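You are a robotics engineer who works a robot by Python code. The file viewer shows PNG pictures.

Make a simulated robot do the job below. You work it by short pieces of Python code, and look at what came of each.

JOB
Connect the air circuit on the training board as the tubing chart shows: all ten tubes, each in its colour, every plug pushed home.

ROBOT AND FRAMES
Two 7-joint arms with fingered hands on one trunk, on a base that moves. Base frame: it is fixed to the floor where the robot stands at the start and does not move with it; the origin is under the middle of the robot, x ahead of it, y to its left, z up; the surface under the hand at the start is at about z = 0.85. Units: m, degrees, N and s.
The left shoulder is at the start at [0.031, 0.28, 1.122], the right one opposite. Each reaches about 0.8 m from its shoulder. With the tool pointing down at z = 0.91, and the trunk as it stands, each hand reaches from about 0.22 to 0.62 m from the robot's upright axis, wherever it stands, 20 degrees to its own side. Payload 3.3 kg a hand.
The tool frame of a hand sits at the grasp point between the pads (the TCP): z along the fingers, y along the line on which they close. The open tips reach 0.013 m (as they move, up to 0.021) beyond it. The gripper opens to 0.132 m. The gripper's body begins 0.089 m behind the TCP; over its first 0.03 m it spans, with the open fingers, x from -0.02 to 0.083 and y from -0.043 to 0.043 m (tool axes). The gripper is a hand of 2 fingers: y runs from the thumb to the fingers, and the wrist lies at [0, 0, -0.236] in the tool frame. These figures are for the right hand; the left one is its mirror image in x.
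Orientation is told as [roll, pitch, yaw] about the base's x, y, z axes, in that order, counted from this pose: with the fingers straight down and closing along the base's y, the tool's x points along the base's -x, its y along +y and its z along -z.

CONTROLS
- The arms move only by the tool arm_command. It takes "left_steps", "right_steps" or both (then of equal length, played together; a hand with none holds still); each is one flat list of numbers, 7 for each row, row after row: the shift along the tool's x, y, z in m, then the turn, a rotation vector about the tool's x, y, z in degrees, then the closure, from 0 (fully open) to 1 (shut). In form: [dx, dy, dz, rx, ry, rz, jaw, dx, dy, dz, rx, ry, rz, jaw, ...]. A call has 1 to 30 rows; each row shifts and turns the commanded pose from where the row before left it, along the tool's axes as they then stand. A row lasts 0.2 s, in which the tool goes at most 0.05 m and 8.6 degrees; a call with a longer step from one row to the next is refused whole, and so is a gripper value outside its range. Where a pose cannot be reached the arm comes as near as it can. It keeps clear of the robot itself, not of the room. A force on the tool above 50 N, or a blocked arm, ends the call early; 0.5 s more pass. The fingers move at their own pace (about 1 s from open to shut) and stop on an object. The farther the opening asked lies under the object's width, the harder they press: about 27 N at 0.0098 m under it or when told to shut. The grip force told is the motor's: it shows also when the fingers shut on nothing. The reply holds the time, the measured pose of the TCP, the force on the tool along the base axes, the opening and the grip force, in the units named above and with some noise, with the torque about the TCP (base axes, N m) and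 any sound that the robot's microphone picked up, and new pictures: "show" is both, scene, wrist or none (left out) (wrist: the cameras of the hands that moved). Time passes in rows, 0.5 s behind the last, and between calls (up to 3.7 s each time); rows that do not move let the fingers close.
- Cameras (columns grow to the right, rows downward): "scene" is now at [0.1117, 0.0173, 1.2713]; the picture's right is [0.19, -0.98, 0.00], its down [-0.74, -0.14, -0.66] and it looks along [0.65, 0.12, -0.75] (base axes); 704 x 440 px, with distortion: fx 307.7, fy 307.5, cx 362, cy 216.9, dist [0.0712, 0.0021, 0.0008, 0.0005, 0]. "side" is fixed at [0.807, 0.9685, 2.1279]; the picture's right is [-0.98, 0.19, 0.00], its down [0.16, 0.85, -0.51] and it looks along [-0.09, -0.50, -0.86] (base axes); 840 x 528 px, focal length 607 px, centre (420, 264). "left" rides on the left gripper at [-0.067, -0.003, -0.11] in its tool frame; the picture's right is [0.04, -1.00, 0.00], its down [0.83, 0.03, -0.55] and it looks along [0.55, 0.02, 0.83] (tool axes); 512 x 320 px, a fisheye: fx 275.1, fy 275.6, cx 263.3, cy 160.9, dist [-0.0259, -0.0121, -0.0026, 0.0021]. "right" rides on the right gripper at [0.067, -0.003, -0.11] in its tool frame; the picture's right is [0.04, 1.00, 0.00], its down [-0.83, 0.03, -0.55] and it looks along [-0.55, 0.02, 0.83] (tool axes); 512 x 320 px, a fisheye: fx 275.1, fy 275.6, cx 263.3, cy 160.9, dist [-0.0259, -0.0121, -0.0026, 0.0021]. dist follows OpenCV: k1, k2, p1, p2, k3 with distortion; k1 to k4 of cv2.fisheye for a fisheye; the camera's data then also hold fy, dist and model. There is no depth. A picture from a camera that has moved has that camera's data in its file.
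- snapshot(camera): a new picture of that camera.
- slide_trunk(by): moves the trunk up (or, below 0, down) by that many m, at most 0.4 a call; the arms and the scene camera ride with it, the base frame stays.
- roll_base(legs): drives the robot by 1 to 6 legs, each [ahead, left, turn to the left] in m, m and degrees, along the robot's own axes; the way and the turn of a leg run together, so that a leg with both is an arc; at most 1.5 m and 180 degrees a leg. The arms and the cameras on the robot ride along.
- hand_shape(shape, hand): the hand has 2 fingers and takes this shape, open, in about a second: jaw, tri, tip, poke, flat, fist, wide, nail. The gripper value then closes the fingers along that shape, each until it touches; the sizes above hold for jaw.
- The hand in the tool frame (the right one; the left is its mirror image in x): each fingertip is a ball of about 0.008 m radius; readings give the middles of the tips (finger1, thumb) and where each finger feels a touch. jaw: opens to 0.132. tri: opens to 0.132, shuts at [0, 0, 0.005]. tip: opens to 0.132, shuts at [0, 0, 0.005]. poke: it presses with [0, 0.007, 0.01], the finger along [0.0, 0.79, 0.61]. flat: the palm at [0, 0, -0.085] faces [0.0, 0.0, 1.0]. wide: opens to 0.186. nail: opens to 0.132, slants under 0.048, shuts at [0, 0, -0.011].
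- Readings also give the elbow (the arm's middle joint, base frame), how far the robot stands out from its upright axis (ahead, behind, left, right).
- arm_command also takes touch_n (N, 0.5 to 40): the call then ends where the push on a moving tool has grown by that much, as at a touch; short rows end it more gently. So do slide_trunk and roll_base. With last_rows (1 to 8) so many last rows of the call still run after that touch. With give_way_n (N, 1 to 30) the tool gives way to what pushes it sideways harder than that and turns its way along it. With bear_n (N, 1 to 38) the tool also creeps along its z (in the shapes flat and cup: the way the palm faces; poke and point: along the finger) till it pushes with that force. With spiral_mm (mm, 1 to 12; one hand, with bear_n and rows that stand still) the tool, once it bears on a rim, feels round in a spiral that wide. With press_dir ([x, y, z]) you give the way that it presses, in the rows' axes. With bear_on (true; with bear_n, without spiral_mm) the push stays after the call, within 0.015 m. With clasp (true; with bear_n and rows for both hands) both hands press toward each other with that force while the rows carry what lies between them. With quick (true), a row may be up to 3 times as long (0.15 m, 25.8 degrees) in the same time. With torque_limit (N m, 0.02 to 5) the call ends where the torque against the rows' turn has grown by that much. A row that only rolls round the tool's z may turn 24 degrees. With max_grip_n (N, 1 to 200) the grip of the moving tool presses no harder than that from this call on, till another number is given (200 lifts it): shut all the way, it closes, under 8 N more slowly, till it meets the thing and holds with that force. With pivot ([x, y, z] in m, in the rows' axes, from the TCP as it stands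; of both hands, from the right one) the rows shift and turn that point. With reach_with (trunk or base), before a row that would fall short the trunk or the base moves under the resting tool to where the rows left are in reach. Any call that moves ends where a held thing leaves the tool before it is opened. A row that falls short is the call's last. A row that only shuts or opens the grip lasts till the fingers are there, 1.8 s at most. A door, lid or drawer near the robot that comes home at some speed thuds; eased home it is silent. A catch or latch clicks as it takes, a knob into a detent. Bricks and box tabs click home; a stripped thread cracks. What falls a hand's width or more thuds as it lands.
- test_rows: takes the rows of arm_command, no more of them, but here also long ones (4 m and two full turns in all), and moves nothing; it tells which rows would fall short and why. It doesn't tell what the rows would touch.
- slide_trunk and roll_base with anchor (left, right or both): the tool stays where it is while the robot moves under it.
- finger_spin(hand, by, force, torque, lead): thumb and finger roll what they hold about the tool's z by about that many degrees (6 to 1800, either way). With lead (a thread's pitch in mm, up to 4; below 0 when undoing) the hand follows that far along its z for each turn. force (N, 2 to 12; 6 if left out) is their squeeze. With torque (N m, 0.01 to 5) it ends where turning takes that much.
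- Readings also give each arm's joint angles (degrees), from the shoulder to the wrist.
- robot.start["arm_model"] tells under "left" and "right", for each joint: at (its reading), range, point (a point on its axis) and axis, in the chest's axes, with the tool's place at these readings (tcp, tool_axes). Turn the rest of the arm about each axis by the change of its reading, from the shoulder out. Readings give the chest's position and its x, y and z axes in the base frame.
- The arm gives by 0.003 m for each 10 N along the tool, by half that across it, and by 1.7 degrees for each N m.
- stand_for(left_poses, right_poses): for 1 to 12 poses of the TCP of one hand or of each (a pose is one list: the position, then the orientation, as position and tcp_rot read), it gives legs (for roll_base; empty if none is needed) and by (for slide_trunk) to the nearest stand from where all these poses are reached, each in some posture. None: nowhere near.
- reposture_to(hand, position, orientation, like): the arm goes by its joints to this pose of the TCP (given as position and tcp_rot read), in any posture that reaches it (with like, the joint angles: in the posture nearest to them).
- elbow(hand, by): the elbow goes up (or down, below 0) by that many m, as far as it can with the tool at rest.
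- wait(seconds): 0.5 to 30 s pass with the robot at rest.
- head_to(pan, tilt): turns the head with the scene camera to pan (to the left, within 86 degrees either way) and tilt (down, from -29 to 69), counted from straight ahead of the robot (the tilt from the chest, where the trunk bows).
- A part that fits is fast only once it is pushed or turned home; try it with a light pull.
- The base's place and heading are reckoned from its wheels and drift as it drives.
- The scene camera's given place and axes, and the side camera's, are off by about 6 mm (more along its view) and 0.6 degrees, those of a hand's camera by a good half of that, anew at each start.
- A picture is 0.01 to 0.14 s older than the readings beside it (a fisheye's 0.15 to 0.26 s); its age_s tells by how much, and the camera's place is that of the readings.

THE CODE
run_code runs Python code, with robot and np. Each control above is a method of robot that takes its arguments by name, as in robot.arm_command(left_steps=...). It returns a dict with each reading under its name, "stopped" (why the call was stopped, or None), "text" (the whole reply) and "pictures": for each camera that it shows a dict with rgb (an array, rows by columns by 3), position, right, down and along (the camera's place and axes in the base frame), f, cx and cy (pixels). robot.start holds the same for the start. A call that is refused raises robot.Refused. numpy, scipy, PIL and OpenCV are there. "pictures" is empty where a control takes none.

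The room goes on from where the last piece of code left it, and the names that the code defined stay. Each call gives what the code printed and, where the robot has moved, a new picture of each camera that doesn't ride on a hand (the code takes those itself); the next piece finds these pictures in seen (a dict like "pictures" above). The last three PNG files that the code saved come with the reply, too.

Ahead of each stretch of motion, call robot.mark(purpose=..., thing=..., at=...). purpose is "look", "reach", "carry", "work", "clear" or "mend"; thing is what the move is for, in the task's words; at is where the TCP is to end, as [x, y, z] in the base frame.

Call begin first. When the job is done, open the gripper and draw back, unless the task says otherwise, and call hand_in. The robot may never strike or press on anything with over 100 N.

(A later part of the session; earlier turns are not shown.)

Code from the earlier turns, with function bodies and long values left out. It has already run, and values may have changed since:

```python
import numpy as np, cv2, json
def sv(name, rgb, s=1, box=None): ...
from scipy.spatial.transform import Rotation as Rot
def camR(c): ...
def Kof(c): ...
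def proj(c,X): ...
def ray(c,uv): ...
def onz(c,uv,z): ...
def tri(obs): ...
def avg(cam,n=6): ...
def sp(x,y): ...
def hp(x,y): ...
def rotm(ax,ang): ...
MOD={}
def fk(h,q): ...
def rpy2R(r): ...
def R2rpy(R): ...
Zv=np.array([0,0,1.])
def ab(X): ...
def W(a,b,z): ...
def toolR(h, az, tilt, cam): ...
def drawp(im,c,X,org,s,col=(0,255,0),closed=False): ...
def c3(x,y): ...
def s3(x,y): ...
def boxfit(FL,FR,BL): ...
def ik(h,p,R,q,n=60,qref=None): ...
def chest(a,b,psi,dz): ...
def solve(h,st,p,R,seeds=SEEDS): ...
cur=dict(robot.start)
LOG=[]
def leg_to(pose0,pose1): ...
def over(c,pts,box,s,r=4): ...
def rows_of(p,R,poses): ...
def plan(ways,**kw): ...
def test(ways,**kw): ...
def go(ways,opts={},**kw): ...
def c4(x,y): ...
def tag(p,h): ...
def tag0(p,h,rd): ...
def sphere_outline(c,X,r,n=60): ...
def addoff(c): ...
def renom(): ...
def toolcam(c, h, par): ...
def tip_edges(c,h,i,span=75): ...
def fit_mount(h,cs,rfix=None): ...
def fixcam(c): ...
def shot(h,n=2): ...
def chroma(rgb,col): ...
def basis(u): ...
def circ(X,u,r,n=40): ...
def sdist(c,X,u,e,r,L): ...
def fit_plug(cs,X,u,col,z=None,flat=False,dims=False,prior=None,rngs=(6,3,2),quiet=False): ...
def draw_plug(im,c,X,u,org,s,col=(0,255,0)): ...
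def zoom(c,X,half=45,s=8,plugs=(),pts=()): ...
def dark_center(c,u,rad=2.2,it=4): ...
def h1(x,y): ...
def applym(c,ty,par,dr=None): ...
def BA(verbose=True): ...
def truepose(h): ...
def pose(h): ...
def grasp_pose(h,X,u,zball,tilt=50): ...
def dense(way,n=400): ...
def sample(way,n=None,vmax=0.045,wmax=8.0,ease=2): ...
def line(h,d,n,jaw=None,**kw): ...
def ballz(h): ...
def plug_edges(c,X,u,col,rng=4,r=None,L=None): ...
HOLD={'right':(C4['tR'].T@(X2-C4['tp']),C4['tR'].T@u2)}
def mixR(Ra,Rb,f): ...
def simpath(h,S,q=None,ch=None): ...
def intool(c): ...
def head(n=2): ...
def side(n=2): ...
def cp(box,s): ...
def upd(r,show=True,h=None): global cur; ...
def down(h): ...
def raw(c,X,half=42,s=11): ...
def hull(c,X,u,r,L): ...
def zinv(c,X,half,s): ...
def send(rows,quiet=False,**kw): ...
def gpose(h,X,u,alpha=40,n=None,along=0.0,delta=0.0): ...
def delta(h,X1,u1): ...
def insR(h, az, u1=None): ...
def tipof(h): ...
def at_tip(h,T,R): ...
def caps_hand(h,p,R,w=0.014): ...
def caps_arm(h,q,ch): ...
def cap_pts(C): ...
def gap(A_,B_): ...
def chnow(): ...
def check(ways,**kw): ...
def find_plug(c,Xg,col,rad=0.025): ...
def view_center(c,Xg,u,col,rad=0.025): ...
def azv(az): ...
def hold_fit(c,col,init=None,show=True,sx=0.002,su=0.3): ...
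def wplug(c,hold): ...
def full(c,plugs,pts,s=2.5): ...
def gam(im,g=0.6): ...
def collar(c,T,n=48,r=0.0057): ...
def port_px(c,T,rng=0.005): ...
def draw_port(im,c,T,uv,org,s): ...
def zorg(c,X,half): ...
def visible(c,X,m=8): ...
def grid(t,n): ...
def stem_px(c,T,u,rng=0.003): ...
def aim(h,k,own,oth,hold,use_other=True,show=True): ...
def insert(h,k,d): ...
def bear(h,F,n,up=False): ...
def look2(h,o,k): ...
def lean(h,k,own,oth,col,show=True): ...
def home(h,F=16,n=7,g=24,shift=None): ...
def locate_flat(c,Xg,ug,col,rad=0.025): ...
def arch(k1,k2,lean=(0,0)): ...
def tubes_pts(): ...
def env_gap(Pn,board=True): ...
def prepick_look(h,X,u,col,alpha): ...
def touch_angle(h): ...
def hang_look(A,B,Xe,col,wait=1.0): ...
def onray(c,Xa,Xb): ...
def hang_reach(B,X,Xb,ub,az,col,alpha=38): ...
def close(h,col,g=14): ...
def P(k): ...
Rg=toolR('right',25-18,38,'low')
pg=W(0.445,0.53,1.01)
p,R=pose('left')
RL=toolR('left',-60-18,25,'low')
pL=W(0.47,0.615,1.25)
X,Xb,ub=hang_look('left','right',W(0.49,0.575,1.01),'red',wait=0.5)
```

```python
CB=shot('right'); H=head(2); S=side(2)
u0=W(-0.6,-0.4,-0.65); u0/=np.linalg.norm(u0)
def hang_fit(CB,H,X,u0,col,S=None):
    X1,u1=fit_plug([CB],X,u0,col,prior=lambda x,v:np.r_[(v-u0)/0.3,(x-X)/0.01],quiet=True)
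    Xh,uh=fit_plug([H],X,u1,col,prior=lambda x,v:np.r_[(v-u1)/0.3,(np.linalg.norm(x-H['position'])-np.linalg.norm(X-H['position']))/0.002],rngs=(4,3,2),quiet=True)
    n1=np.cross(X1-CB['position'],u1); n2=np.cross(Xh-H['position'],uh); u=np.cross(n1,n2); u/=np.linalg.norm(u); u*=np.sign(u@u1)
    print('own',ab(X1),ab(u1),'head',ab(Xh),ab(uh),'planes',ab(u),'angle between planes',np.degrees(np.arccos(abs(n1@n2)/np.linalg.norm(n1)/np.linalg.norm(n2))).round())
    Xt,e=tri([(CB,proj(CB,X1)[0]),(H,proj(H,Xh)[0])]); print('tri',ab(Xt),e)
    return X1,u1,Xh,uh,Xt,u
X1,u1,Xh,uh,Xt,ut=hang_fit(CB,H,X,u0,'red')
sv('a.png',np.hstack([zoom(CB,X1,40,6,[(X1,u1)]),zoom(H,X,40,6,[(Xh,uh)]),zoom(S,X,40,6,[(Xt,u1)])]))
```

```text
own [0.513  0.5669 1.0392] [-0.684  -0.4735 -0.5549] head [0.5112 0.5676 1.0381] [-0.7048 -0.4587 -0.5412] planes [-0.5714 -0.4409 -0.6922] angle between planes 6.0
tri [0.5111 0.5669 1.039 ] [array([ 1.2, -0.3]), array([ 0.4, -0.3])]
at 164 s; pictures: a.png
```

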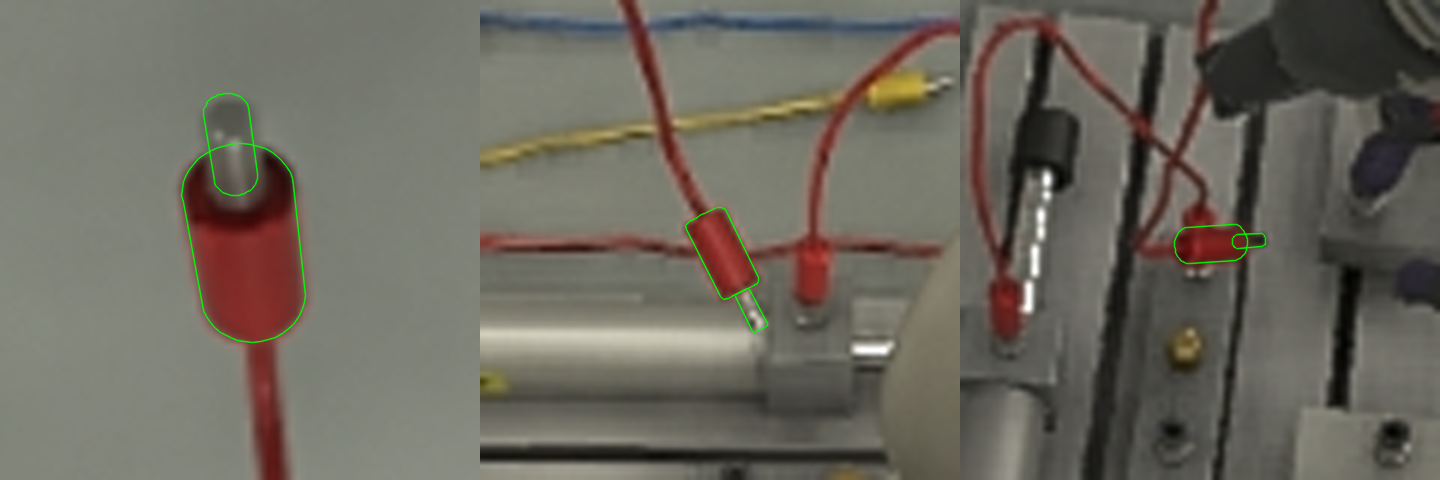

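```python
uH=(u1+uh)/2; uH/=np.linalg.norm(uH); XH=Xt.copy(); pL,RL=pose('left'); ch=chnow()
print(MOD['right']['lo'],MOD['right']['hi'])
qL=np.array(cur['left_joint angles']); qR=np.array(cur['right_joint angles'])
def ikw(h,p,R,q0):
    c,Rc=ch; q,e,er=ik(h,Rc.T@(p-c),Rc.T@R,q0); m=MOD[h]; return q,e,er,np.minimum(q-m['lo'],m['hi']-q).min()
res=[]
for dpsi in(-60,-40,-20,0,30,60,80):
  Rz=Rot.from_euler('z',dpsi,degrees=True).as_matrix()
  for Xn in (W(0.48,0.55,1.04),W(0.43,0.52,1.04),W(0.40,0.47,1.04)):
    pl=Xn+Rz@(pL-XH); ql,e,er,ml=ikw('left',pl,Rz@RL,qL)
    if e>0.002 or er>1 or ml<3: continue
    un=Rz@uH; e1,e2=basis(un); PLp=cap_pts(caps_hand('left',pl,Rz@RL)+caps_arm('left',ql,ch))
    for th in range(0,360,20):
        n=np.cos(np.radians(th))*e1+np.sin(np.radians(th))*e2; pg,Rg=gpose('right',Xn,un,42,n=n)
        if np.linalg.norm(pg-0.236*Rg[:,2]-(ch[0]+ch[1]@MOD['right']['P'][0] if 'P' in MOD['right'] else W(.126,.257,1.32)))>0.49: continue
        qr,e,er,mr=ikw('right',pg,Rg,qR)
        if e>0.002 or er>1 or mr<3: continue
        PR=cap_pts(caps_hand('right',pg,Rg,0.022)+caps_arm('right',qr,ch)); g=env_gap(PR)
        res.append((np.degrees(Rot.from_matrix(pose('right')[1].T@Rg).magnitude())+abs(dpsi)*0.5,dpsi,ab(Xn)[:2],th,round(ml),round(mr),round(gap(PLp,PR),3),round(min(g.values()),3),ab(Rg[:,2]).round(2),qr.round(),ql.round()))
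res.sort(key=lambda x:x[0])
for x in res[:25]: print(x)
```

```text
[ -66.  -23. -147.    2.  -84. -115. -172.] [170. 147. 147. 144.  84. 115. 172.]
(np.float64(52.9644688776729), 0, array([0.4 , 0.47]), 60, 22, 5, np.float64(-0.032), 0.122, array([-0.14, -0.26, -0.95]), array([ 114.,  -18., -120.,   85.,  -69.,   37.,   71.]), array([136.,  10., -85., 122., -60.,  21.,  68.]))
(np.float64(55.31734030993619), 0, array([0.43, 0.52]), 40, 20, 3, np.float64(0.018), 0.072, array([-0.27, -0.07, -0.96]), array([ 110.,  -20., -124.,   65.,  -65.,   48.,   46.]), array([134.,  20., -88., 124., -61.,  23.,  59.]))
(np.float64(55.31734030993619), 0, array([0.4 , 0.47]), 40, 22, 17, np.float64(0.028), 0.109, array([-0.27, -0.07, -0.96]), array([ 110.,   -6., -116.,   88.,  -65.,   36.,   54.]), array([136.,  10., -85., 122., -60.,  21.,  68.]))
(np.float64(63.177566192160526), -20, array([0.43, 0.52]), 40, 24, 9, np.float64(0.022), 0.087, array([-0.27,  0.  , -0.96]), array([ 108.,  -14., -119.,   70.,  -65.,   42.,   68.]), array([129.,  25., -91., 116., -60.,  30.,  28.]))
(np.float64(63.177566192160526), -20, array([0.4 , 0.47]), 40, 26, 20, np.float64(0.025), 0.124, array([-0.27,  0.  , -0.96]), array([ 109.,   -1., -114.,   91.,  -64.,   33.,   75.]), array([130.,  16., -88., 116., -58.,  27.,  38.]))
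(np.float64(63.691354896959616), 0, array([0.43, 0.52]), 20, 20, 9, np.float64(0.065), 0.05, array([-0.42,  0.1 , -0.9 ]), array([ 105.,  -14., -125.,   61.,  -60.,   56.,   27.]), array([134.,  20., -88., 124., -61.,  23.,  59.]))
(np.float64(63.691354896959616), 0, array([0.4 , 0.47]), 20, 22, 20, np.float64(0.077), 0.09, array([-0.42,  0.1 , -0.9 ]), array([ 105.,    1., -116.,   83.,  -64.,   44.,   31.]), array([136.,  10., -85., 122., -60.,  21.,  68.]))
(np.float64(64.96131108444987), -20, array([0.43, 0.52]), 20, 24, 21, np.float64(0.072), 0.07, array([-0.35,  0.21, -0.91]), array([ 102.,   -2., -112.,   75.,  -62.,   40.,   51.]), array([129.,  25., -91., 116., -60.,  30.,  28.]))
(np.float64(64.96131108444987), -20, array([0.4 , 0.47]), 20, 26, 22, np.float64(0.072), 0.113, array([-0.35,  0.21, -0.91]), array([ 102.,   11., -109.,   93.,  -62.,   33.,   55.]), array([130.,  16., -88., 116., -58.,  27.,  38.]))
(np.float64(68.11187131958093), -20, array([0.4 , 0.47]), 60, 26, 6, np.float64(-0.034), 0.127, array([-0.22, -0.22, -0.95]), array([ 113.,  -17., -121.,   81.,  -69.,   41.,   89.]), array([130.,  16., -88., 116., -58.,  27.,  38.]))
(np.float64(72.89130971358716), -20, array([0.43, 0.52]), 0, 24, 25, np.float64(0.109), 0.05, array([-0.47,  0.38, -0.8 ]), array([  96.,    4., -111.,   70.,  -59.,   48.,   30.]), array([129.,  25., -91., 116., -60.,  30.,  28.]))
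(np.float64(72.89130971358716), -20, array([0.4 , 0.47]), 0, 26, 24, np.float64(0.109), 0.096, array([-0.47,  0.38, -0.8 ]), array([  96.,   17., -107.,   87.,  -60.,   41.,   32.]), array([130.,  16., -88., 116., -58.,  27.,  38.]))
(np.float64(73.58545080010867), -40, array([0.48, 0.55]), 20, 22, 20, np.float64(0.077), 0.042, array([-0.26,  0.34, -0.9 ]), array([  99.,   -3., -109.,   64.,  -60.,   38.,   62.]), array([ 128.,   21., -105.,   90.,  -62.,   47.,  -17.]))
(np.float64(73.58545080010867), -40, array([0.43, 0.52]), 20, 24, 25, np.float64(0.077), 0.087, array([-0.26,  0.34, -0.9 ]), array([  98.,    9., -104.,   88.,  -59.,   27.,   72.]), array([128.,  22., -97., 102., -60.,  41.,  -3.]))
(np.float64(73.58545080010867), -40, array([0.4 , 0.47]), 20, 27, 25, np.float64(0.077), 0.121, array([-0.26,  0.34, -0.9 ]), array([  98.,   21., -103.,  104.,  -59.,   22.,   75.]), array([127.,  16., -92., 104., -57.,  37.,   7.]))
(np.float64(74.95213481872868), 30, array([0.4 , 0.47]), 80, 17, 4, np.float64(-0.027), 0.106, array([-0.01, -0.28, -0.96]), array([ 116.,  -19., -118.,   92.,  -70.,   29.,   48.]), array([147.,  -6., -84., 116., -64.,  23., 105.]))
(np.float64(76.11264820263533), 0, array([0.4 , 0.47]), 0, 22, 22, np.float64(0.112), 0.072, array([-0.59,  0.2 , -0.78]), array([ 101.,    0., -122.,   70.,  -62.,   59.,    6.]), array([136.,  10., -85., 122., -60.,  21.,  68.]))
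(np.float64(76.28276783887333), -40, array([0.48, 0.55]), 0, 22, 28, np.float64(0.112), 0.021, array([-0.32,  0.53, -0.78]), array([  92.,    6., -103.,   66.,  -56.,   39.,   43.]), array([ 128.,   21., -105.,   90.,  -62.,   47.,  -17.]))
(np.float64(76.28276783887333), -40, array([0.43, 0.52]), 0, 24, 29, np.float64(0.112), 0.07, array([-0.32,  0.53, -0.78]), array([ 90.,  19., -98.,  89., -55.,  29.,  50.]), array([128.,  22., -97., 102., -60.,  41.,  -3.]))
(np.float64(76.28276783887333), -40, array([0.4 , 0.47]), 0, 27, 28, np.float64(0.112), 0.114, array([-0.32,  0.53, -0.78]), array([ 89.,  30., -97., 102., -56.,  25.,  51.]), array([127.,  16., -92., 104., -57.,  37.,   7.]))
(np.float64(77.58322934166071), -40, array([0.43, 0.52]), 40, 24, 18, np.float64(0.031), 0.098, array([-0.25,  0.12, -0.96]), array([ 105.,   -5., -112.,   79.,  -64.,   34.,   88.]), array([128.,  22., -97., 102., -60.,  41.,  -3.]))
(np.float64(77.58322934166071), -40, array([0.4 , 0.47]), 40, 27, 21, np.float64(0.031), 0.127, array([-0.25,  0.12, -0.96]), array([ 106.,    7., -109.,   98.,  -63.,   27.,   94.]), array([127.,  16., -92., 104., -57.,  37.,   7.]))
(np.float64(84.63184462970796), -60, array([0.48, 0.55]), 0, 24, 33, np.float64(0.116), 0.037, array([-0.12,  0.66, -0.75]), array([ 83.,  20., -91.,  88., -51.,  16.,  61.]), array([ 130.,    7., -121.,   68.,  -60.,   67.,  -47.]))
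(np.float64(84.63184462970796), -60, array([0.43, 0.52]), 0, 24, 34, np.float64(0.116), 0.085, array([-0.12,  0.66, -0.75]), array([ 81.,  30., -90., 106., -50.,  10.,  66.]), array([ 129.,   12., -107.,   84.,  -60.,   56.,  -33.]))
(np.float64(84.63184462970796), -60, array([0.4 , 0.47]), 0, 26, 27, np.float64(0.116), 0.115, array([-0.12,  0.66, -0.75]), array([ 80.,  41., -89., 117., -51.,   9.,  65.]), array([ 128.,    8., -101.,   87.,  -58.,   52.,  -23.]))
at 164 s; pictures: none, as the robot has not moved
```

```python
tubeH=np.array([XH-0.022*uH,XH-0.04*uH,W(0.535,0.583,1.10),W(0.50,0.57,1.22)])
sv('a.png',np.hstack([over(H,tubeH,(250,20,430,220),3),cv2.resize(over(CB,tubeH,(150,0,438,320),2),(540,600))]))
def tcaps(T): return cap_pts([(T[i],T[i+1],0.002) for i in range(len(T)-1)])
for dpsi in(-60,-45,-30):
  Rz=Rot.from_euler('z',dpsi,degrees=True).as_matrix()
  for Xn in (W(0.48,0.57,1.05),W(0.45,0.55,1.05)):
    pl=Xn+Rz@(pL-XH); ql,e,er,ml=ikw('left',pl,Rz@RL,qL); un=Rz@uH; e1,e2=basis(un); TT=tcaps(Xn+(tubeH-XH)@Rz.T)
    for th in (-20,0,20):
        n=np.cos(np.radians(th))*e1+np.sin(np.radians(th))*e2; pg,Rg=gpose('right',Xn,un,42,n=n); qr,e2_,er,mr=ikw('right',pg,Rg,qR)
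        PR=cap_pts(caps_hand('right',pg,Rg,0.022)+caps_arm('right',qr,ch))
        print(dpsi,ab(Xn)[:2],th,round(e+e2_,3),round(ml),round(mr),'tube',round(gap(TT,PR),3),{k:round(v,2) for k,v in env_gap(PR).items()},ab(n).round(2),ab(Rg[:,2]).round(2),qr.round())
```

```text
-60 [0.48 0.57] -20 0.0 23 41 tube 0.017 {'chart': 0.1, 'table': 0.17, 'wall': 0.31, 'parts': 0.12, 'tubes': 0.03} [ 0.57  0.79 -0.25] [-0.18  0.8  -0.57] [ 77.  22. -89.  83. -43.  25.  40.]
-60 [0.48 0.57] 0 0.0 23 33 tube 0.003 {'chart': 0.15, 'table': 0.17, 'wall': 0.32, 'parts': 0.13, 'tubes': 0.04} [ 0.65  0.57 -0.5 ] [-0.12  0.66 -0.75] [ 85.  17. -91.  86. -51.  16.  63.]
-60 [0.48 0.57] 20 0.0 23 27 tube -0.009 {'chart': 0.19, 'table': 0.18, 'wall': 0.32, 'parts': 0.13, 'tubes': 0.06} [ 0.65  0.28 -0.7 ] [-0.12  0.46 -0.88] [ 94.   6. -98.  80. -57.  19.  84.]
-60 [0.45 0.55] -20 0.0 22 42 tube 0.017 {'chart': 0.11, 'table': 0.17, 'wall': 0.34, 'parts': 0.12, 'tubes': 0.05} [ 0.57  0.79 -0.25] [-0.18  0.8  -0.57] [ 75.  29. -87.  95. -42.  20.  42.]
-60 [0.45 0.55] 0 0.0 22 34 tube 0.003 {'chart': 0.16, 'table': 0.17, 'wall': 0.35, 'parts': 0.12, 'tubes': 0.07} [ 0.65  0.57 -0.5 ] [-0.12  0.66 -0.75] [ 83.  23. -90.  98. -50.  12.  66.]
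-60 [0.45 0.55] 20 0.0 22 27 tube -0.009 {'chart': 0.19, 'table': 0.18, 'wall': 0.35, 'parts': 0.13, 'tubes': 0.09} [ 0.65  0.28 -0.7 ] [-0.12  0.46 -0.88] [ 94.  13. -97.  93. -57.  14.  89.]
-45 [0.48 0.57] -20 0.0 21 33 tube 0.014 {'chart': 0.09, 'table': 0.17, 'wall': 0.27, 'parts': 0.12, 'tubes': 0.02} [ 0.37  0.88 -0.3 ] [-0.36  0.71 -0.61] [ 85.  10. -98.  63. -49.  45.  29.]
-45 [0.48 0.57] 0 0.0 21 30 tube 0.002 {'chart': 0.14, 'table': 0.18, 'wall': 0.29, 'parts': 0.13, 'tubes': 0.03} [ 0.5   0.67 -0.55] [-0.28  0.57 -0.78] [ 91.   7. -99.  69. -54.  34.  50.]
-45 [0.48 0.57] 20 0.0 21 20 tube -0.012 {'chart': 0.19, 'table': 0.18, 'wall': 0.3, 'parts': 0.13, 'tubes': 0.05} [ 0.56  0.38 -0.73] [-0.23  0.37 -0.9 ] [  99.   -3. -107.   65.  -59.   35.   69.]
-45 [0.45 0.55] -20 0.0 22 35 tube 0.014 {'chart': 0.09, 'table': 0.17, 'wall': 0.3, 'parts': 0.12, 'tubes': 0.04} [ 0.37  0.88 -0.3 ] [-0.36  0.71 -0.61] [ 83.  19. -95.  78. -49.  37.  32.]
-45 [0.45 0.55] 0 0.0 22 30 tube 0.002 {'chart': 0.15, 'table': 0.18, 'wall': 0.32, 'parts': 0.12, 'tubes': 0.06} [ 0.5   0.67 -0.55] [-0.28  0.57 -0.78] [ 90.  15. -97.  84. -54.  28.  54.]
-45 [0.45 0.55] 20 0.0 22 25 tube -0.012 {'chart': 0.19, 'table': 0.18, 'wall': 0.33, 'parts': 0.13, 'tubes': 0.08} [ 0.56  0.38 -0.73] [-0.23  0.37 -0.9 ] [  98.    5. -103.   81.  -59.   28.   75.]
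-30 [0.48 0.57] -20 0.0 22 17 tube 0.013 {'chart': 0.1, 'table': 0.17, 'wall': 0.23, 'parts': 0.11, 'tubes': 0.02} [ 0.16  0.93 -0.34] [-0.51  0.58 -0.63] [  91.   -6. -123.   43.  -36.   72.   28.]
-30 [0.48 0.57] 0 0.0 22 16 tube -0.001 {'chart': 0.16, 'table': 0.18, 'wall': 0.26, 'parts': 0.13, 'tubes': 0.03} [ 0.33  0.75 -0.58] [-0.4   0.46 -0.79] [  97.   -7. -116.   50.  -52.   56.   37.]
-30 [0.48 0.57] 20 0.0 22 8 tube -0.011 {'chart': 0.2, 'table': 0.18, 'wall': 0.28, 'parts': 0.13, 'tubes': 0.04} [ 0.46  0.48 -0.75] [-0.31  0.28 -0.91] [ 103.  -15. -122.   51.  -55.   54.   57.]
-30 [0.45 0.55] -20 0.0 23 27 tube 0.013 {'chart': 0.1, 'table': 0.17, 'wall': 0.26, 'parts': 0.12, 'tubes': 0.03} [ 0.16  0.93 -0.34] [-0.51  0.58 -0.63] [  90.    4. -110.   58.  -52.   59.   19.]
-30 [0.45 0.55] 0 0.0 23 27 tube -0.001 {'chart': 0.15, 'table': 0.18, 'wall': 0.29, 'parts': 0.12, 'tubes': 0.04} [ 0.33  0.75 -0.58] [-0.4   0.46 -0.79] [  95.    4. -107.   68.  -57.   44.   39.]
-30 [0.45 0.55] 20 0.0 23 18 tube -0.011 {'chart': 0.19, 'table': 0.18, 'wall': 0.31, 'parts': 0.13, 'tubes': 0.06} [ 0.46  0.48 -0.75] [-0.31  0.28 -0.91] [ 102.   -5. -111.   68.  -60.   41.   59.]
at 164 s; pictures: a.png
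```

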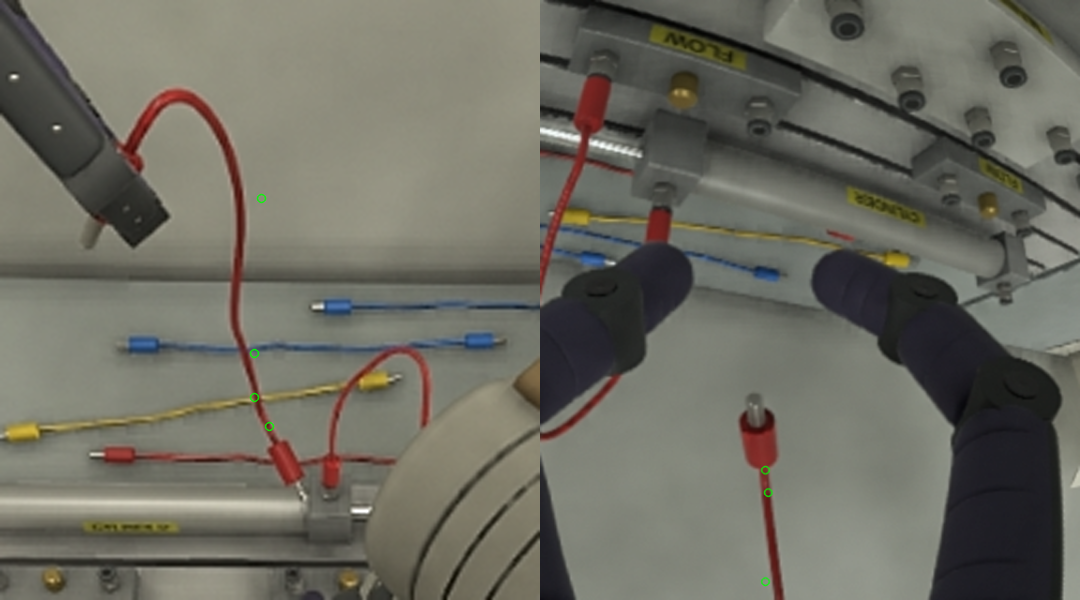

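```python
Rz=Rot.from_euler('z',-50,degrees=True).as_matrix(); Xn=W(0.455,0.555,1.045); pl=Xn+Rz@(pL-XH); un=Rz@uH; e1,e2=basis(un); th=-25
nH=np.cos(np.radians(th))*e1+np.sin(np.radians(th))*e2; pg,Rg=gpose('right',Xn,un,40,n=nH); p,R=pose('right')
WAY={'left':[(pl,Rz@RL,1)],'right':[(W(0.425,0.49,1.025),mixR(R,Rg,0.45),0.78),(pg-0.05*nH,Rg,0.78)]}
check(WAY,vmax=0.03)
robot.mark(purpose='mend',thing='slipped plug of the red tube',at=list(pg))
go(WAY,vmax=0.03); upd(robot.wait(seconds=1.0),False)
CB=shot('right'); H=head(2); CA=shot('left'); HOLD['left']=hold_fit(CA,'red',su=0.1)[:2]
X0=find_plug(CB,Xn,'red',0.04); X1,u1,Xh,uh,Xt,ut=hang_fit(CB,H,X0,un,'red')
sv('a.png',np.hstack([zoom(CB,X1,40,6,[(X1,u1)]),zoom(H,Xt,40,6,[(Xh,uh)])]))
```

```text
left q [ 130.   20. -107.   88.  -62.   53.  -27.] ikerr 0.0 {'chart': (0.355, 10), 'table': (0.386, 0), 'wall': (0.332, 10), 'parts': (0.329, 0), 'tubes': (0.238, 0)}
right q [ 81.  29. -95.  88. -45.  38.  30.] ikerr 0.0 {'chart': (0.083, 10), 'table': (0.144, 0), 'wall': (0.313, 10), 'parts': (0.093, 0), 'tubes': (0.058, 10)}
arm-arm 0.105 at 0 of 11 end 0.147
   ['every row is in reach']
t 167.1 stopped: None []
  left ab [0.4659 0.6171 1.2573] F [0.9, 0.2, -0.3] w 0.0096 7.1 tips [[0.2, 11.0, 5.8], [0.4, -12.1, 4.4]] touch [[-0.0004, 0.0058, 0.0027], [-0.0008, -0.0063, 0.001]] q [127.0, 21.0, -100.0, 88.0, -69.0, 50.0, -29.0]
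  right ab [0.4376 0.5077 1.0583] F [-0.1, 0.2, 0.2] w 0.0291 0.2 tips [[-0.1, 22.0, 4.7], [0.3, -22.9, 3.7]] touch None q [87.0, 30.0, -105.0, 91.0, -34.0, 39.0, 37.0]
   meas-cmd left [-0.6  0.7  1. ] [-0.42 -0.18  0.33]
   meas-cmd right [ 0.1 -2.8 -0.7] [-0.28 -0.3   0.1 ]
  err left [-0.5 -1.6 -1.5] 0.23
  err right [-0.6 -0.  -0.7] 0.24
left in tool [-2.1 -0.9 -1.2] alpha 65.7 side 0.1 delta -6.6 ahead -0.7 tip [-24.   -0.8   8.7]
own [0.4587 0.5575 1.0414] [-0.7359  0.3809 -0.5598] head [0.4582 0.5588 1.042 ] [-0.808   0.2414 -0.5374] planes [-0.8127  0.2411 -0.5304] angle between planes 63.0
tri [0.459  0.5588 1.0408] [array([-0., -0.]), array([ 0., -0.])]
at 169 s; pictures: scene, side, a.png
```

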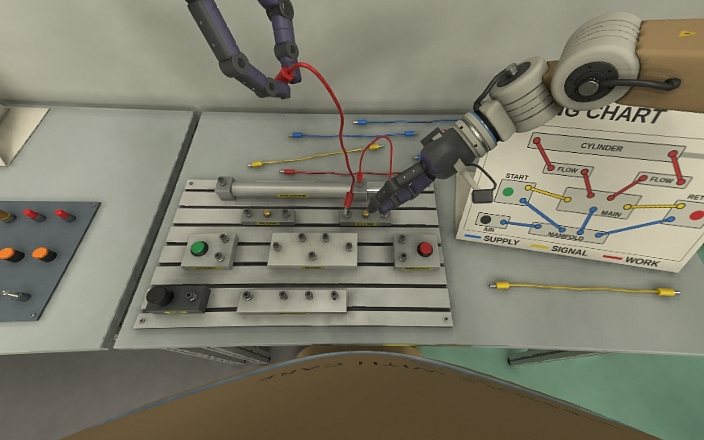

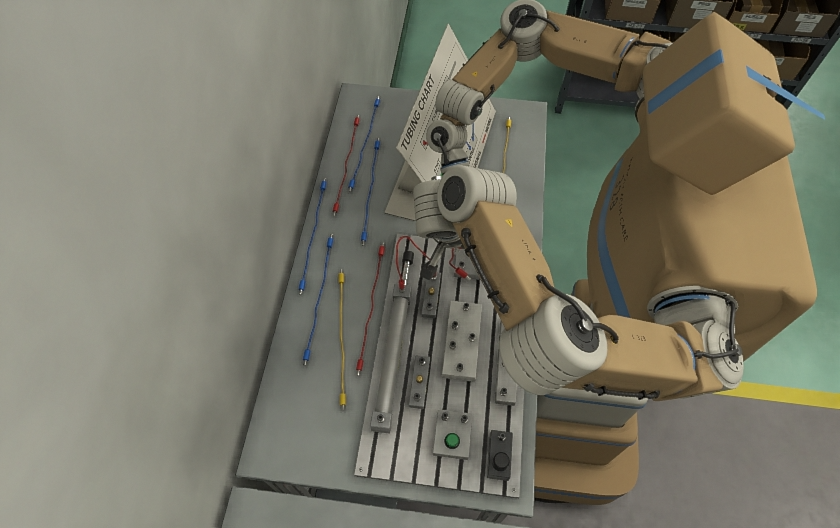

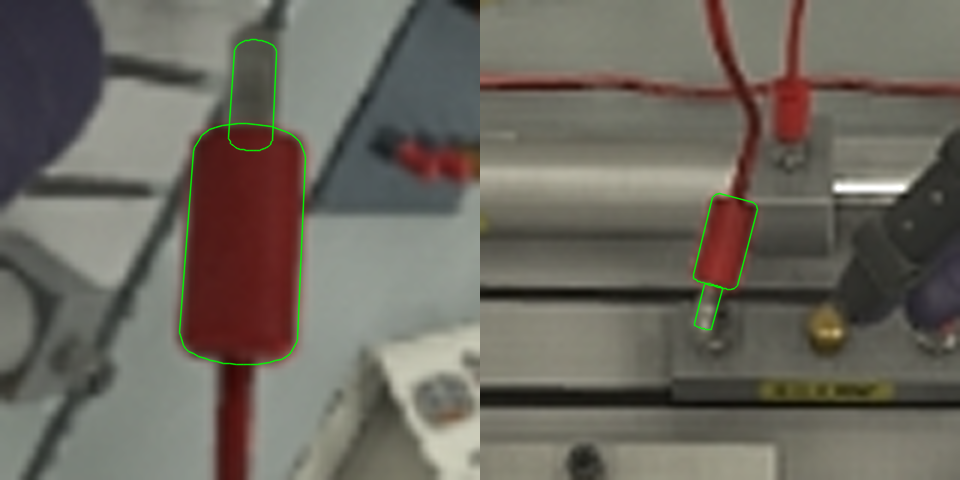

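```python
def take(B,X,u,n,col,alpha=38,bias=0.0,g=16,pre=None,tol=0.001):
    pg,Rg=gpose(B,X,u,alpha,n=n); go({B:(pre or [])+[(pg,Rg,0.8)]},vmax=0.025)
    s=1 if B=='right' else -1; al=np.radians(alpha); HOLD[B]=(np.array([0,0,0.0052]),np.array([s*np.sin(al),0,np.cos(al)]))
    upd(robot.wait(seconds=0.5),False)
    C=shot(B); X1,u1,tc=hold_fit(C,col,sx=0.01,su=0.02); nt=np.cross(u1,[0,1,0]); nt*=np.sign(nt[2]); d1=(X1-[0,0,0.0052])@nt+bias
    Xw,uw=wplug(C,(X1,u1)); H=head(2); tiles=[zoom(tc,X1,50,4,[(X1,u1)],C['tips'])]
    try:
        D=np.linalg.norm(Xw-H['position']); Xh,uh=fit_plug([H],Xw,uw,col,prior=lambda x,v:np.r_[(v-uw)/0.05,(np.linalg.norm(x-H['position'])-D)/0.002],rngs=(4,3,2),quiet=True)
        Xt,e=tri([(C,proj(C,Xw)[0]),(H,proj(H,Xh)[0])]); d2=(C['tR'].T@(Xt-C['tp'])-[0,0,0.0052])@nt; print('delta by head %.1f'%(d2*1000),e); tiles.append(zoom(H,Xw,25,8,[(Xh,uh)],list(C['tp']+C['tips']@C['tR'].T)))
    except Exception as e: print('no head view',e); d2=d1
    HOLD[B]=(X1,u1); return d1,d2,X1,u1,nt,tiles
d1,d2,X1,u1,nt,tiles=take('right',Xt,ut,nH,'red')
dl=(d1+d2)/2 if abs(d1-d2)<0.003 else d1
sh=nt*dl+np.array([0,X1[1]+0.0005,0]); print('shift',sh*1000)
if np.linalg.norm(sh)>0.001: send({'right':np.array([list(sh)+[0,0,0,0.8]])})
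r=send({'right':np.array([[0,0,0,0,0,0,1.0]]*4)},max_grip_n=16); C=shot('right'); X1,u1,tc=hold_fit(C,'red',su=0.02,sx=0.005); HOLD['right']=(X1,u1); print(touch_angle('right'))
sv('a.png',np.hstack(tiles+[zoom(tc,X1,50,4,[(X1,u1)],C['tips'])]))
```

```text
t 170.8 stopped: None []
  right ab [0.4599 0.5593 1.0453] F [-0.8, 1.1, 1.4] w 0.0256 0.1 tips [[-0.2, 20.6, 4.8], [-0.3, -20.7, 4.5]] touch None q [85.0, 16.0, -106.0, 74.0, -35.0, 46.0, 36.0]
   meas-cmd right [-0.8  0.5 -1.1] [-0.06 -0.05  0.12]
  err right [-0.9  3.3 -0.4] 0.34
right in tool [ 0.6 -1.2  2.2] alpha 38.9 side -0.2 delta -2.3 ahead -1.9 tip [15.7 -1.3 21. ]
delta by head -3.6 [array([-0.1, -0.8]), array([-0. , -0.2])]
shift [ 2.2809 -0.7077 -1.8405]
t 171.9 stopped: None []
  right ab [0.4591 0.5552 1.0448] F [0.3, 0.7, 0.6] w 0.0256 0.0 tips [[-0.2, 20.6, 4.8], [-0.3, -20.7, 4.5]] touch None q [85.0, 17.0, -106.0, 74.0, -35.0, 46.0, 36.0]
   meas-cmd right [ 0.4  0.5 -0.5] [ 0.04 -0.16  0.24]
t 173.7 stopped: None []
  right ab [0.4592 0.5552 1.0447] F [0.3, 0.6, 0.5] w 0.0109 16.5 tips [[0.1, 11.1, 4.2], [-0.2, -13.2, 3.4]] touch [[0.0007, 0.0055, 0.0051], [0.0004, -0.0074, 0.0034]] q [85.0, 17.0, -106.0, 74.0, -35.0, 46.0, 36.0]
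   meas-cmd right [ 0.5  0.5 -0.6] [ 0.03 -0.13  0.24]
right in tool [-1.3 -0.6  4.1] alpha 39.4 side -0.8 delta 0.4 ahead -1.7 tip [14.  -1.  22.7]
n-offset -0.2 mm, tips 24.3 apart
at 174 s; pictures: scene, side, a.png
```

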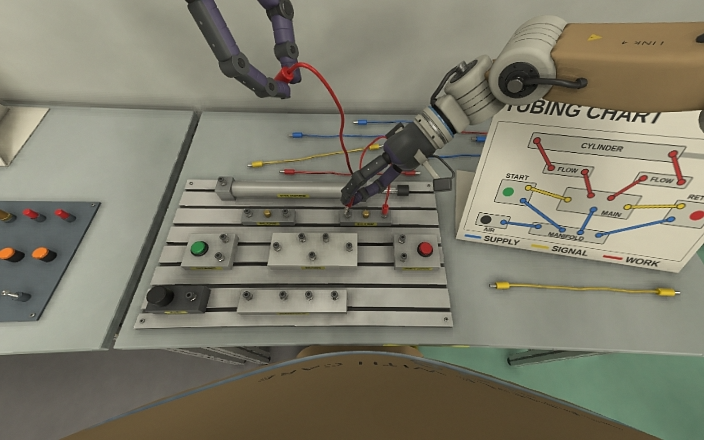

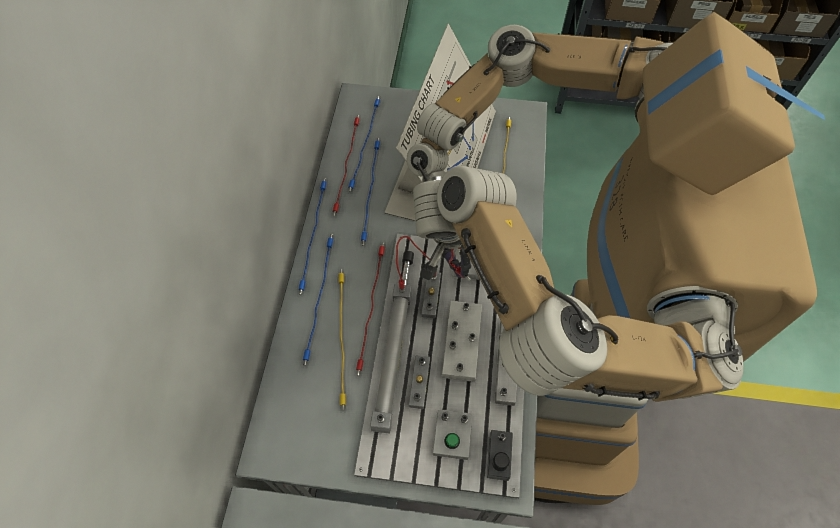

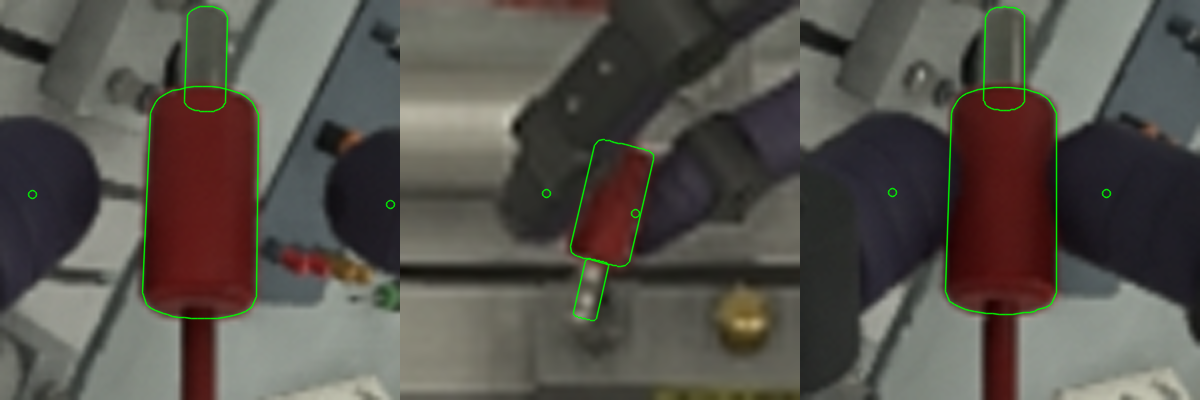

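```python
pR,RR=pose('right'); pL,RL=pose('left'); RL2=toolR('left',-60-18,52,'low'); RR2=mixR(RR,insR('right',40),0.25)
print(ab(RR2@HOLD['right'][1]))
WAY={'left':[(W(0.485,0.71,1.16),mixR(RL,RL2,0.5),1),(W(0.49,0.66,1.06),mixR(RL,RL2,0.85),1),(W(0.485,0.57,1.03),RL2,1)],'right':[(W(0.43,0.52,1.14),RR,1),(W(0.43,0.54,1.23),mixR(RR,RR2,0.7),1),(W(0.43,0.565,1.265),RR2,1)]}
check(WAY,vmax=0.035)
```

```text
[-0.6562  0.2077 -0.7254]
left q [ 69.  41. -92. 121. -27. -28.  -7.] ikerr 0.0 {'chart': (0.248, 12), 'table': (0.166, 12), 'wall': (0.335, 0), 'parts': (0.114, 10), 'tubes': (0.085, 12)}
right q [109.  22. -83.  98. -53.  35.  60.] ikerr 0.0 {'chart': (0.072, 0), 'table': (0.168, 0), 'wall': (0.282, 0), 'parts': (0.12, 0), 'tubes': (0.037, 0)}
arm-arm 0.117 at 12 of 13 end 0.117
   ['every row is in reach']
at 174 s; pictures: scene, side
```

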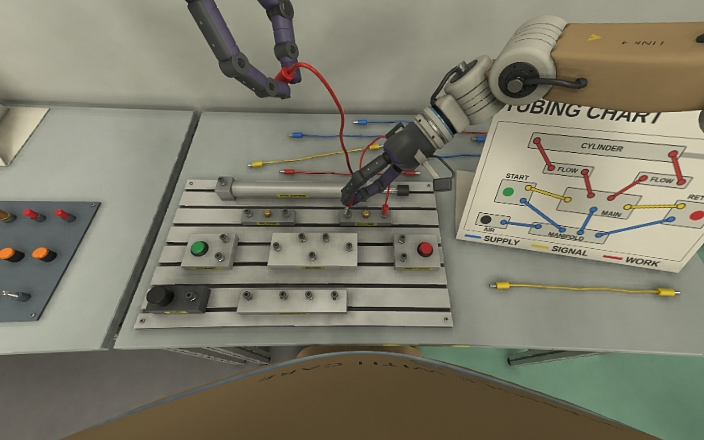

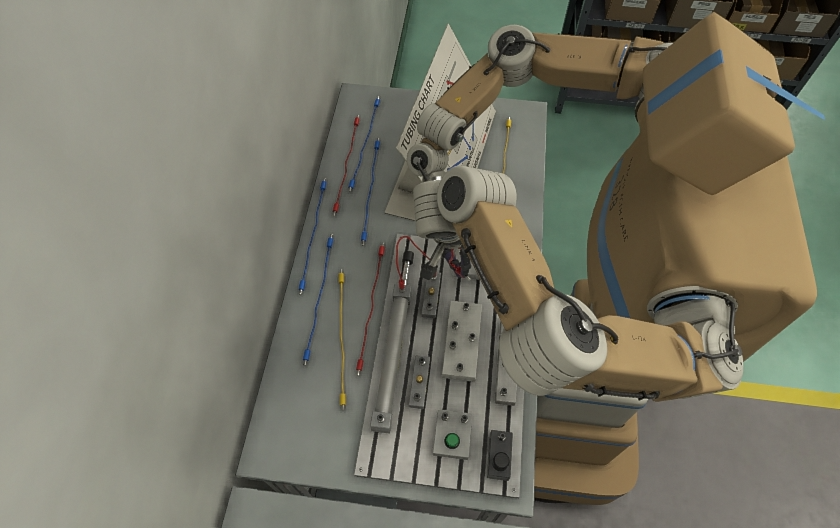

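```python
WAY['right']=[(W(0.43,0.52,1.14),RR,1),(W(0.43,0.54,1.23),RR,1),(W(0.43,0.57,1.265),RR,1)]
robot.mark(purpose='mend',thing='red tube, plug turned in the left fingers',at=list(W(0.485,0.57,1.03)))
go(WAY,vmax=0.035)
CB=shot('left'); H=head(2); S=side(2); HOLD['left']=hold_fit(CB,'red',su=0.3,sx=0.005)[:2]; CA=shot('right'); HOLD['right']=hold_fit(CA,'red',su=0.1)[:2]
sv('a.png',np.hstack([gam(CB['rgb']),gam(CA['rgb'])]))
```

```text
t 176.2 stopped: stopped in row 11 (left hand): the held thing left the tool; the commanded pose is now the measured one []
  left ab [0.4904 0.6674 1.0668] F [-1.0, -0.3, -0.3] w 0.0 0.1 tips [[0.3, 5.8, 6.1], [0.0, -8.4, 5.3]] touch None q [90.0, 56.0, -102.0, 122.0, -32.0, -3.0, -9.0]
  right ab [0.4316 0.5322 1.206 ] F [0.1, -0.4, -0.3] w 0.0108 16.1 tips [[0.1, 11.1, 4.2], [-0.2, -13.2, 3.4]] touch [[-0.0004, 0.006, 0.0039], [0.0003, -0.0063, 0.0037]] q [100.0, 29.0, -92.0, 94.0, -42.0, 48.0, 53.0]
  err left [ 5.7 97.8 35.7] 10.18
  err right [  1.  -37.4 -59. ] 0.22
code15:33: RuntimeWarning: invalid value encountered in divide
  w=np.maximum(dv-0.5*dv[k],0)*(np.abs(ts-ts[k])<1.6); out.append(p+nrm*(w@ts)/w.sum())
left in tool [ 1.5 -0.3  0.5] alpha 64.4 side -5.4 delta -3.6 ahead -3.3 tip [-20.2  -2.6  10.9]
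right in tool [-1.  -0.6  3.4] alpha 40.7 side -1.0 delta -0.4 ahead -2.0 tip [14.7 -1.  21.7]
at 184 s; pictures: scene, side, a.png
```

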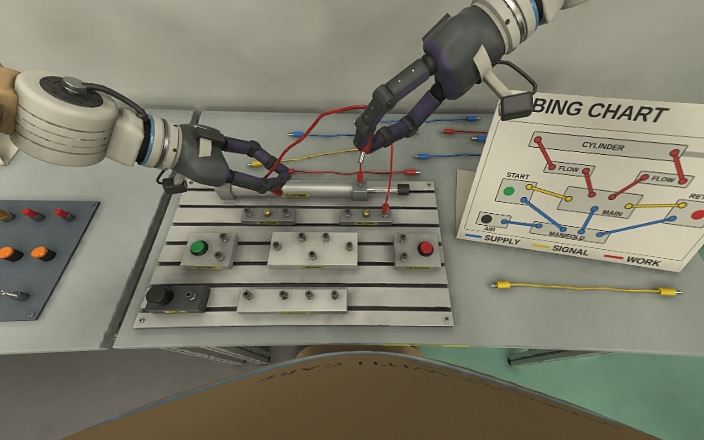

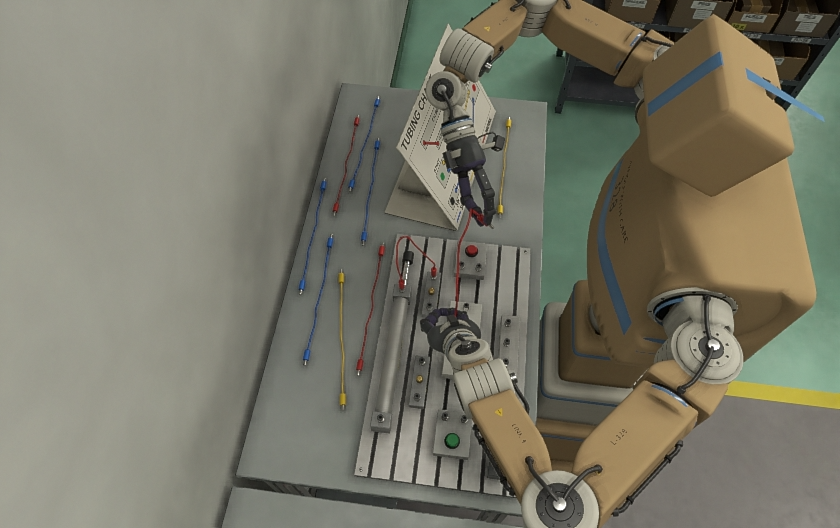

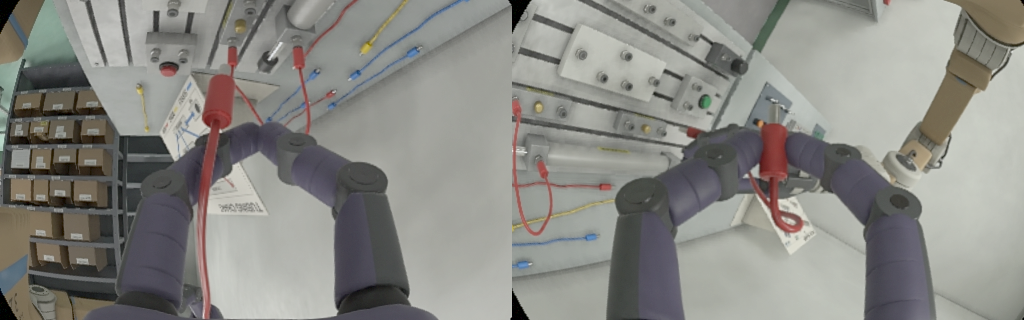

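```python
RL3=toolR('left',-60-18,42,'low')
WAY={'left':[(W(0.462,0.60,1.05),RL3,0.65)],'right':[(W(0.43,0.57,1.265),RR,1)]}
check(WAY,vmax=0.02)
robot.mark(purpose='mend',thing='slipped plug of the red tube',at=list(W(0.462,0.60,1.05)))
go(WAY,vmax=0.02)
CB=shot('left'); H=head(2); S=side(2)
sv('a.png',np.hstack([cv2.resize(gam(CB['rgb']),None,fx=1.75,fy=1.75),zoom(H,W(0.462,0.60,1.1),140,2)]))
```

```text
left q [ 83.  40. -94. 128. -46. -26.  15.] ikerr 0.0 {'chart': (0.284, 5), 'table': (0.185, 5), 'wall': (0.332, 0), 'parts': (0.131, 5), 'tubes': (0.119, 5)}
right q [105.  21. -87.  87. -46.  50.  58.] ikerr 0.0 {'chart': (0.204, 0), 'table': (0.329, 0), 'wall': (0.309, 0), 'parts': (0.279, 0), 'tubes': (0.164, 0)}
arm-arm 0.098 at 5 of 6 end 0.098
   ['every row is in reach']
t 194.9 stopped: None []
  left ab [0.4633 0.5994 1.0509] F [-0.6, 0.3, 0.0] w 0.0453 0.1 tips [[0.2, 30.6, 5.1], [0.0, -31.3, 4.9]] touch None q [90.0, 39.0, -102.0, 129.0, -40.0, -26.0, 17.0]
  right ab [0.428  0.5663 1.2663] F [0.8, 0.9, 0.4] w 0.0108 16.0 tips [[0.1, 11.1, 4.2], [-0.2, -13.2, 3.4]] touch [[-0.0004, 0.0047, 0.0041], [-0.0001, -0.0072, 0.0046]] q [105.0, 22.0, -87.0, 90.0, -44.0, 50.0, 60.0]
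   meas-cmd left [ 1.2 -0.7  1. ] [-0.12 -0.38  0.05]
   meas-cmd right [-1.4 -1.9 -0.5] [ 0.09  0.01 -0.13]
  err left [ 1.1 -0.7  1. ] 0.4
  err right [-1.4 -1.9 -0.4] 0.16
at 196 s; pictures: scene, side, a.png
```

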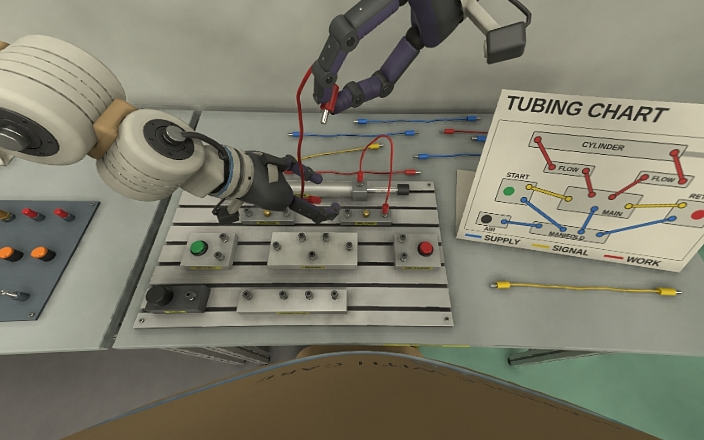

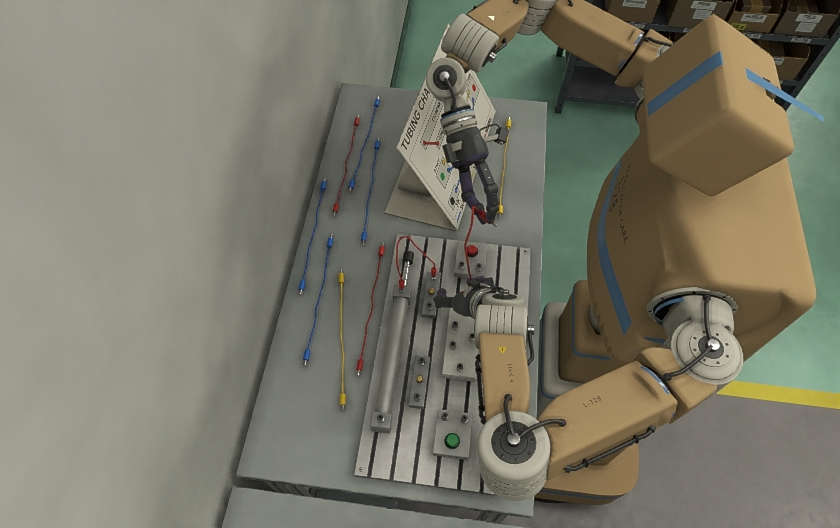

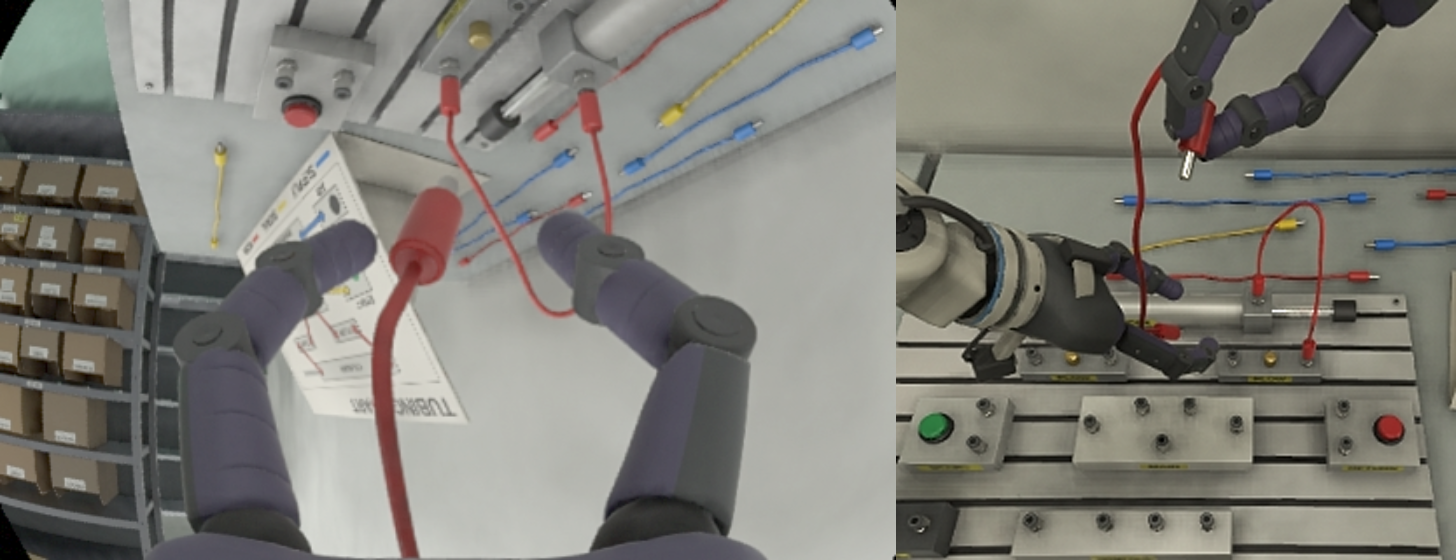

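```python
X0,e=tri([(CB,np.array([428,232])/1.75),(H,np.array([(1165-896)/2+zorg(H,W(0.462,0.60,1.1),140)[0],331/2+zorg(H,W(0.462,0.60,1.1),140)[1]]))]); print(ab(X0),e)
u0=W(0.55,-0.6,-0.55); u0/=np.linalg.norm(u0)
X1,u1,Xh,uh,Xt,ut=hang_fit(CB,H,X0,u0,'red')
sv('a.png',np.hstack([zoom(CB,X1,60,4,[(X1,u1)]),zoom(H,Xt,30,8,[(Xh,uh)])]))
ch=chnow(); qL=np.array(cur['left_joint angles'])
hz=np.array([ut[0],ut[1],0]); hz/=np.linalg.norm(hz)
for rot in(-60,-30,0,30,60):
    n=Zv-(Zv@ut)*ut; n/=np.linalg.norm(n); n=Rot.from_rotvec(np.radians(rot)*ut).apply(n); pg,Rg=gpose('left',Xt,ut,36,n=n); q,e,er,m=ikw('left',pg,Rg,qL)
    print(rot,round(e,3),round(m),q.round(),ab(Rg[:,2]).round(2),{k:round(v,2) for k,v in env_gap(cap_pts(caps_hand('left',pg,Rg,0.022)+caps_arm('left',q,ch))).items()},round(np.degrees(Rot.from_matrix(pose('left')[1].T@Rg).magnitude())))
```

```text
[0.4488 0.6136 1.0516] [array([-1.4, -1. ]), array([-0.1, -0.4])]
own [0.4482 0.6162 1.0533] [ 0.4423 -0.3955 -0.805 ] head [0.4487 0.612  1.0507] [ 0.4772 -0.1923 -0.8575] planes [ 0.4363 -0.3307 -0.8368] angle between planes 27.0
tri [0.4493 0.6121 1.0513] [array([-1.6, -1.1]), array([-0.1, -0.5])]
-60 0.005 0 [  63.   15. -106.  133.   -2. -115.   51.] [ 0.86 -0.01 -0.52] {'chart': 0.28, 'table': 0.18, 'wall': 0.42, 'parts': 0.12, 'tubes': 0.13} 86
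-30 0.0 6 [  57.   23.  -96.  138.  -55. -105.   66.] [ 0.87 -0.29 -0.4 ] {'chart': 0.28, 'table': 0.17, 'wall': 0.42, 'parts': 0.12, 'tubes': 0.14} 59
0 0.0 5 [ 15.  43. -74. 139.  33. -44. -73.] [ 0.74 -0.56 -0.36] {'chart': 0.3, 'table': 0.16, 'wall': 0.41, 'parts': 0.11, 'tubes': 0.14} 35
30 0.0 11 [ 42.  58. -81. 133.  -2. -26. -52.] [ 0.51 -0.76 -0.4 ] {'chart': 0.31, 'table': 0.17, 'wall': 0.4, 'parts': 0.12, 'tubes': 0.14} 28
60 0.0 20 [ 60.  56. -82. 124. -27.  -5. -58.] [ 0.24 -0.82 -0.52] {'chart': 0.31, 'table': 0.17, 'wall': 0.38, 'parts': 0.12, 'tubes': 0.14} 46
at 196 s; pictures: a.png
```

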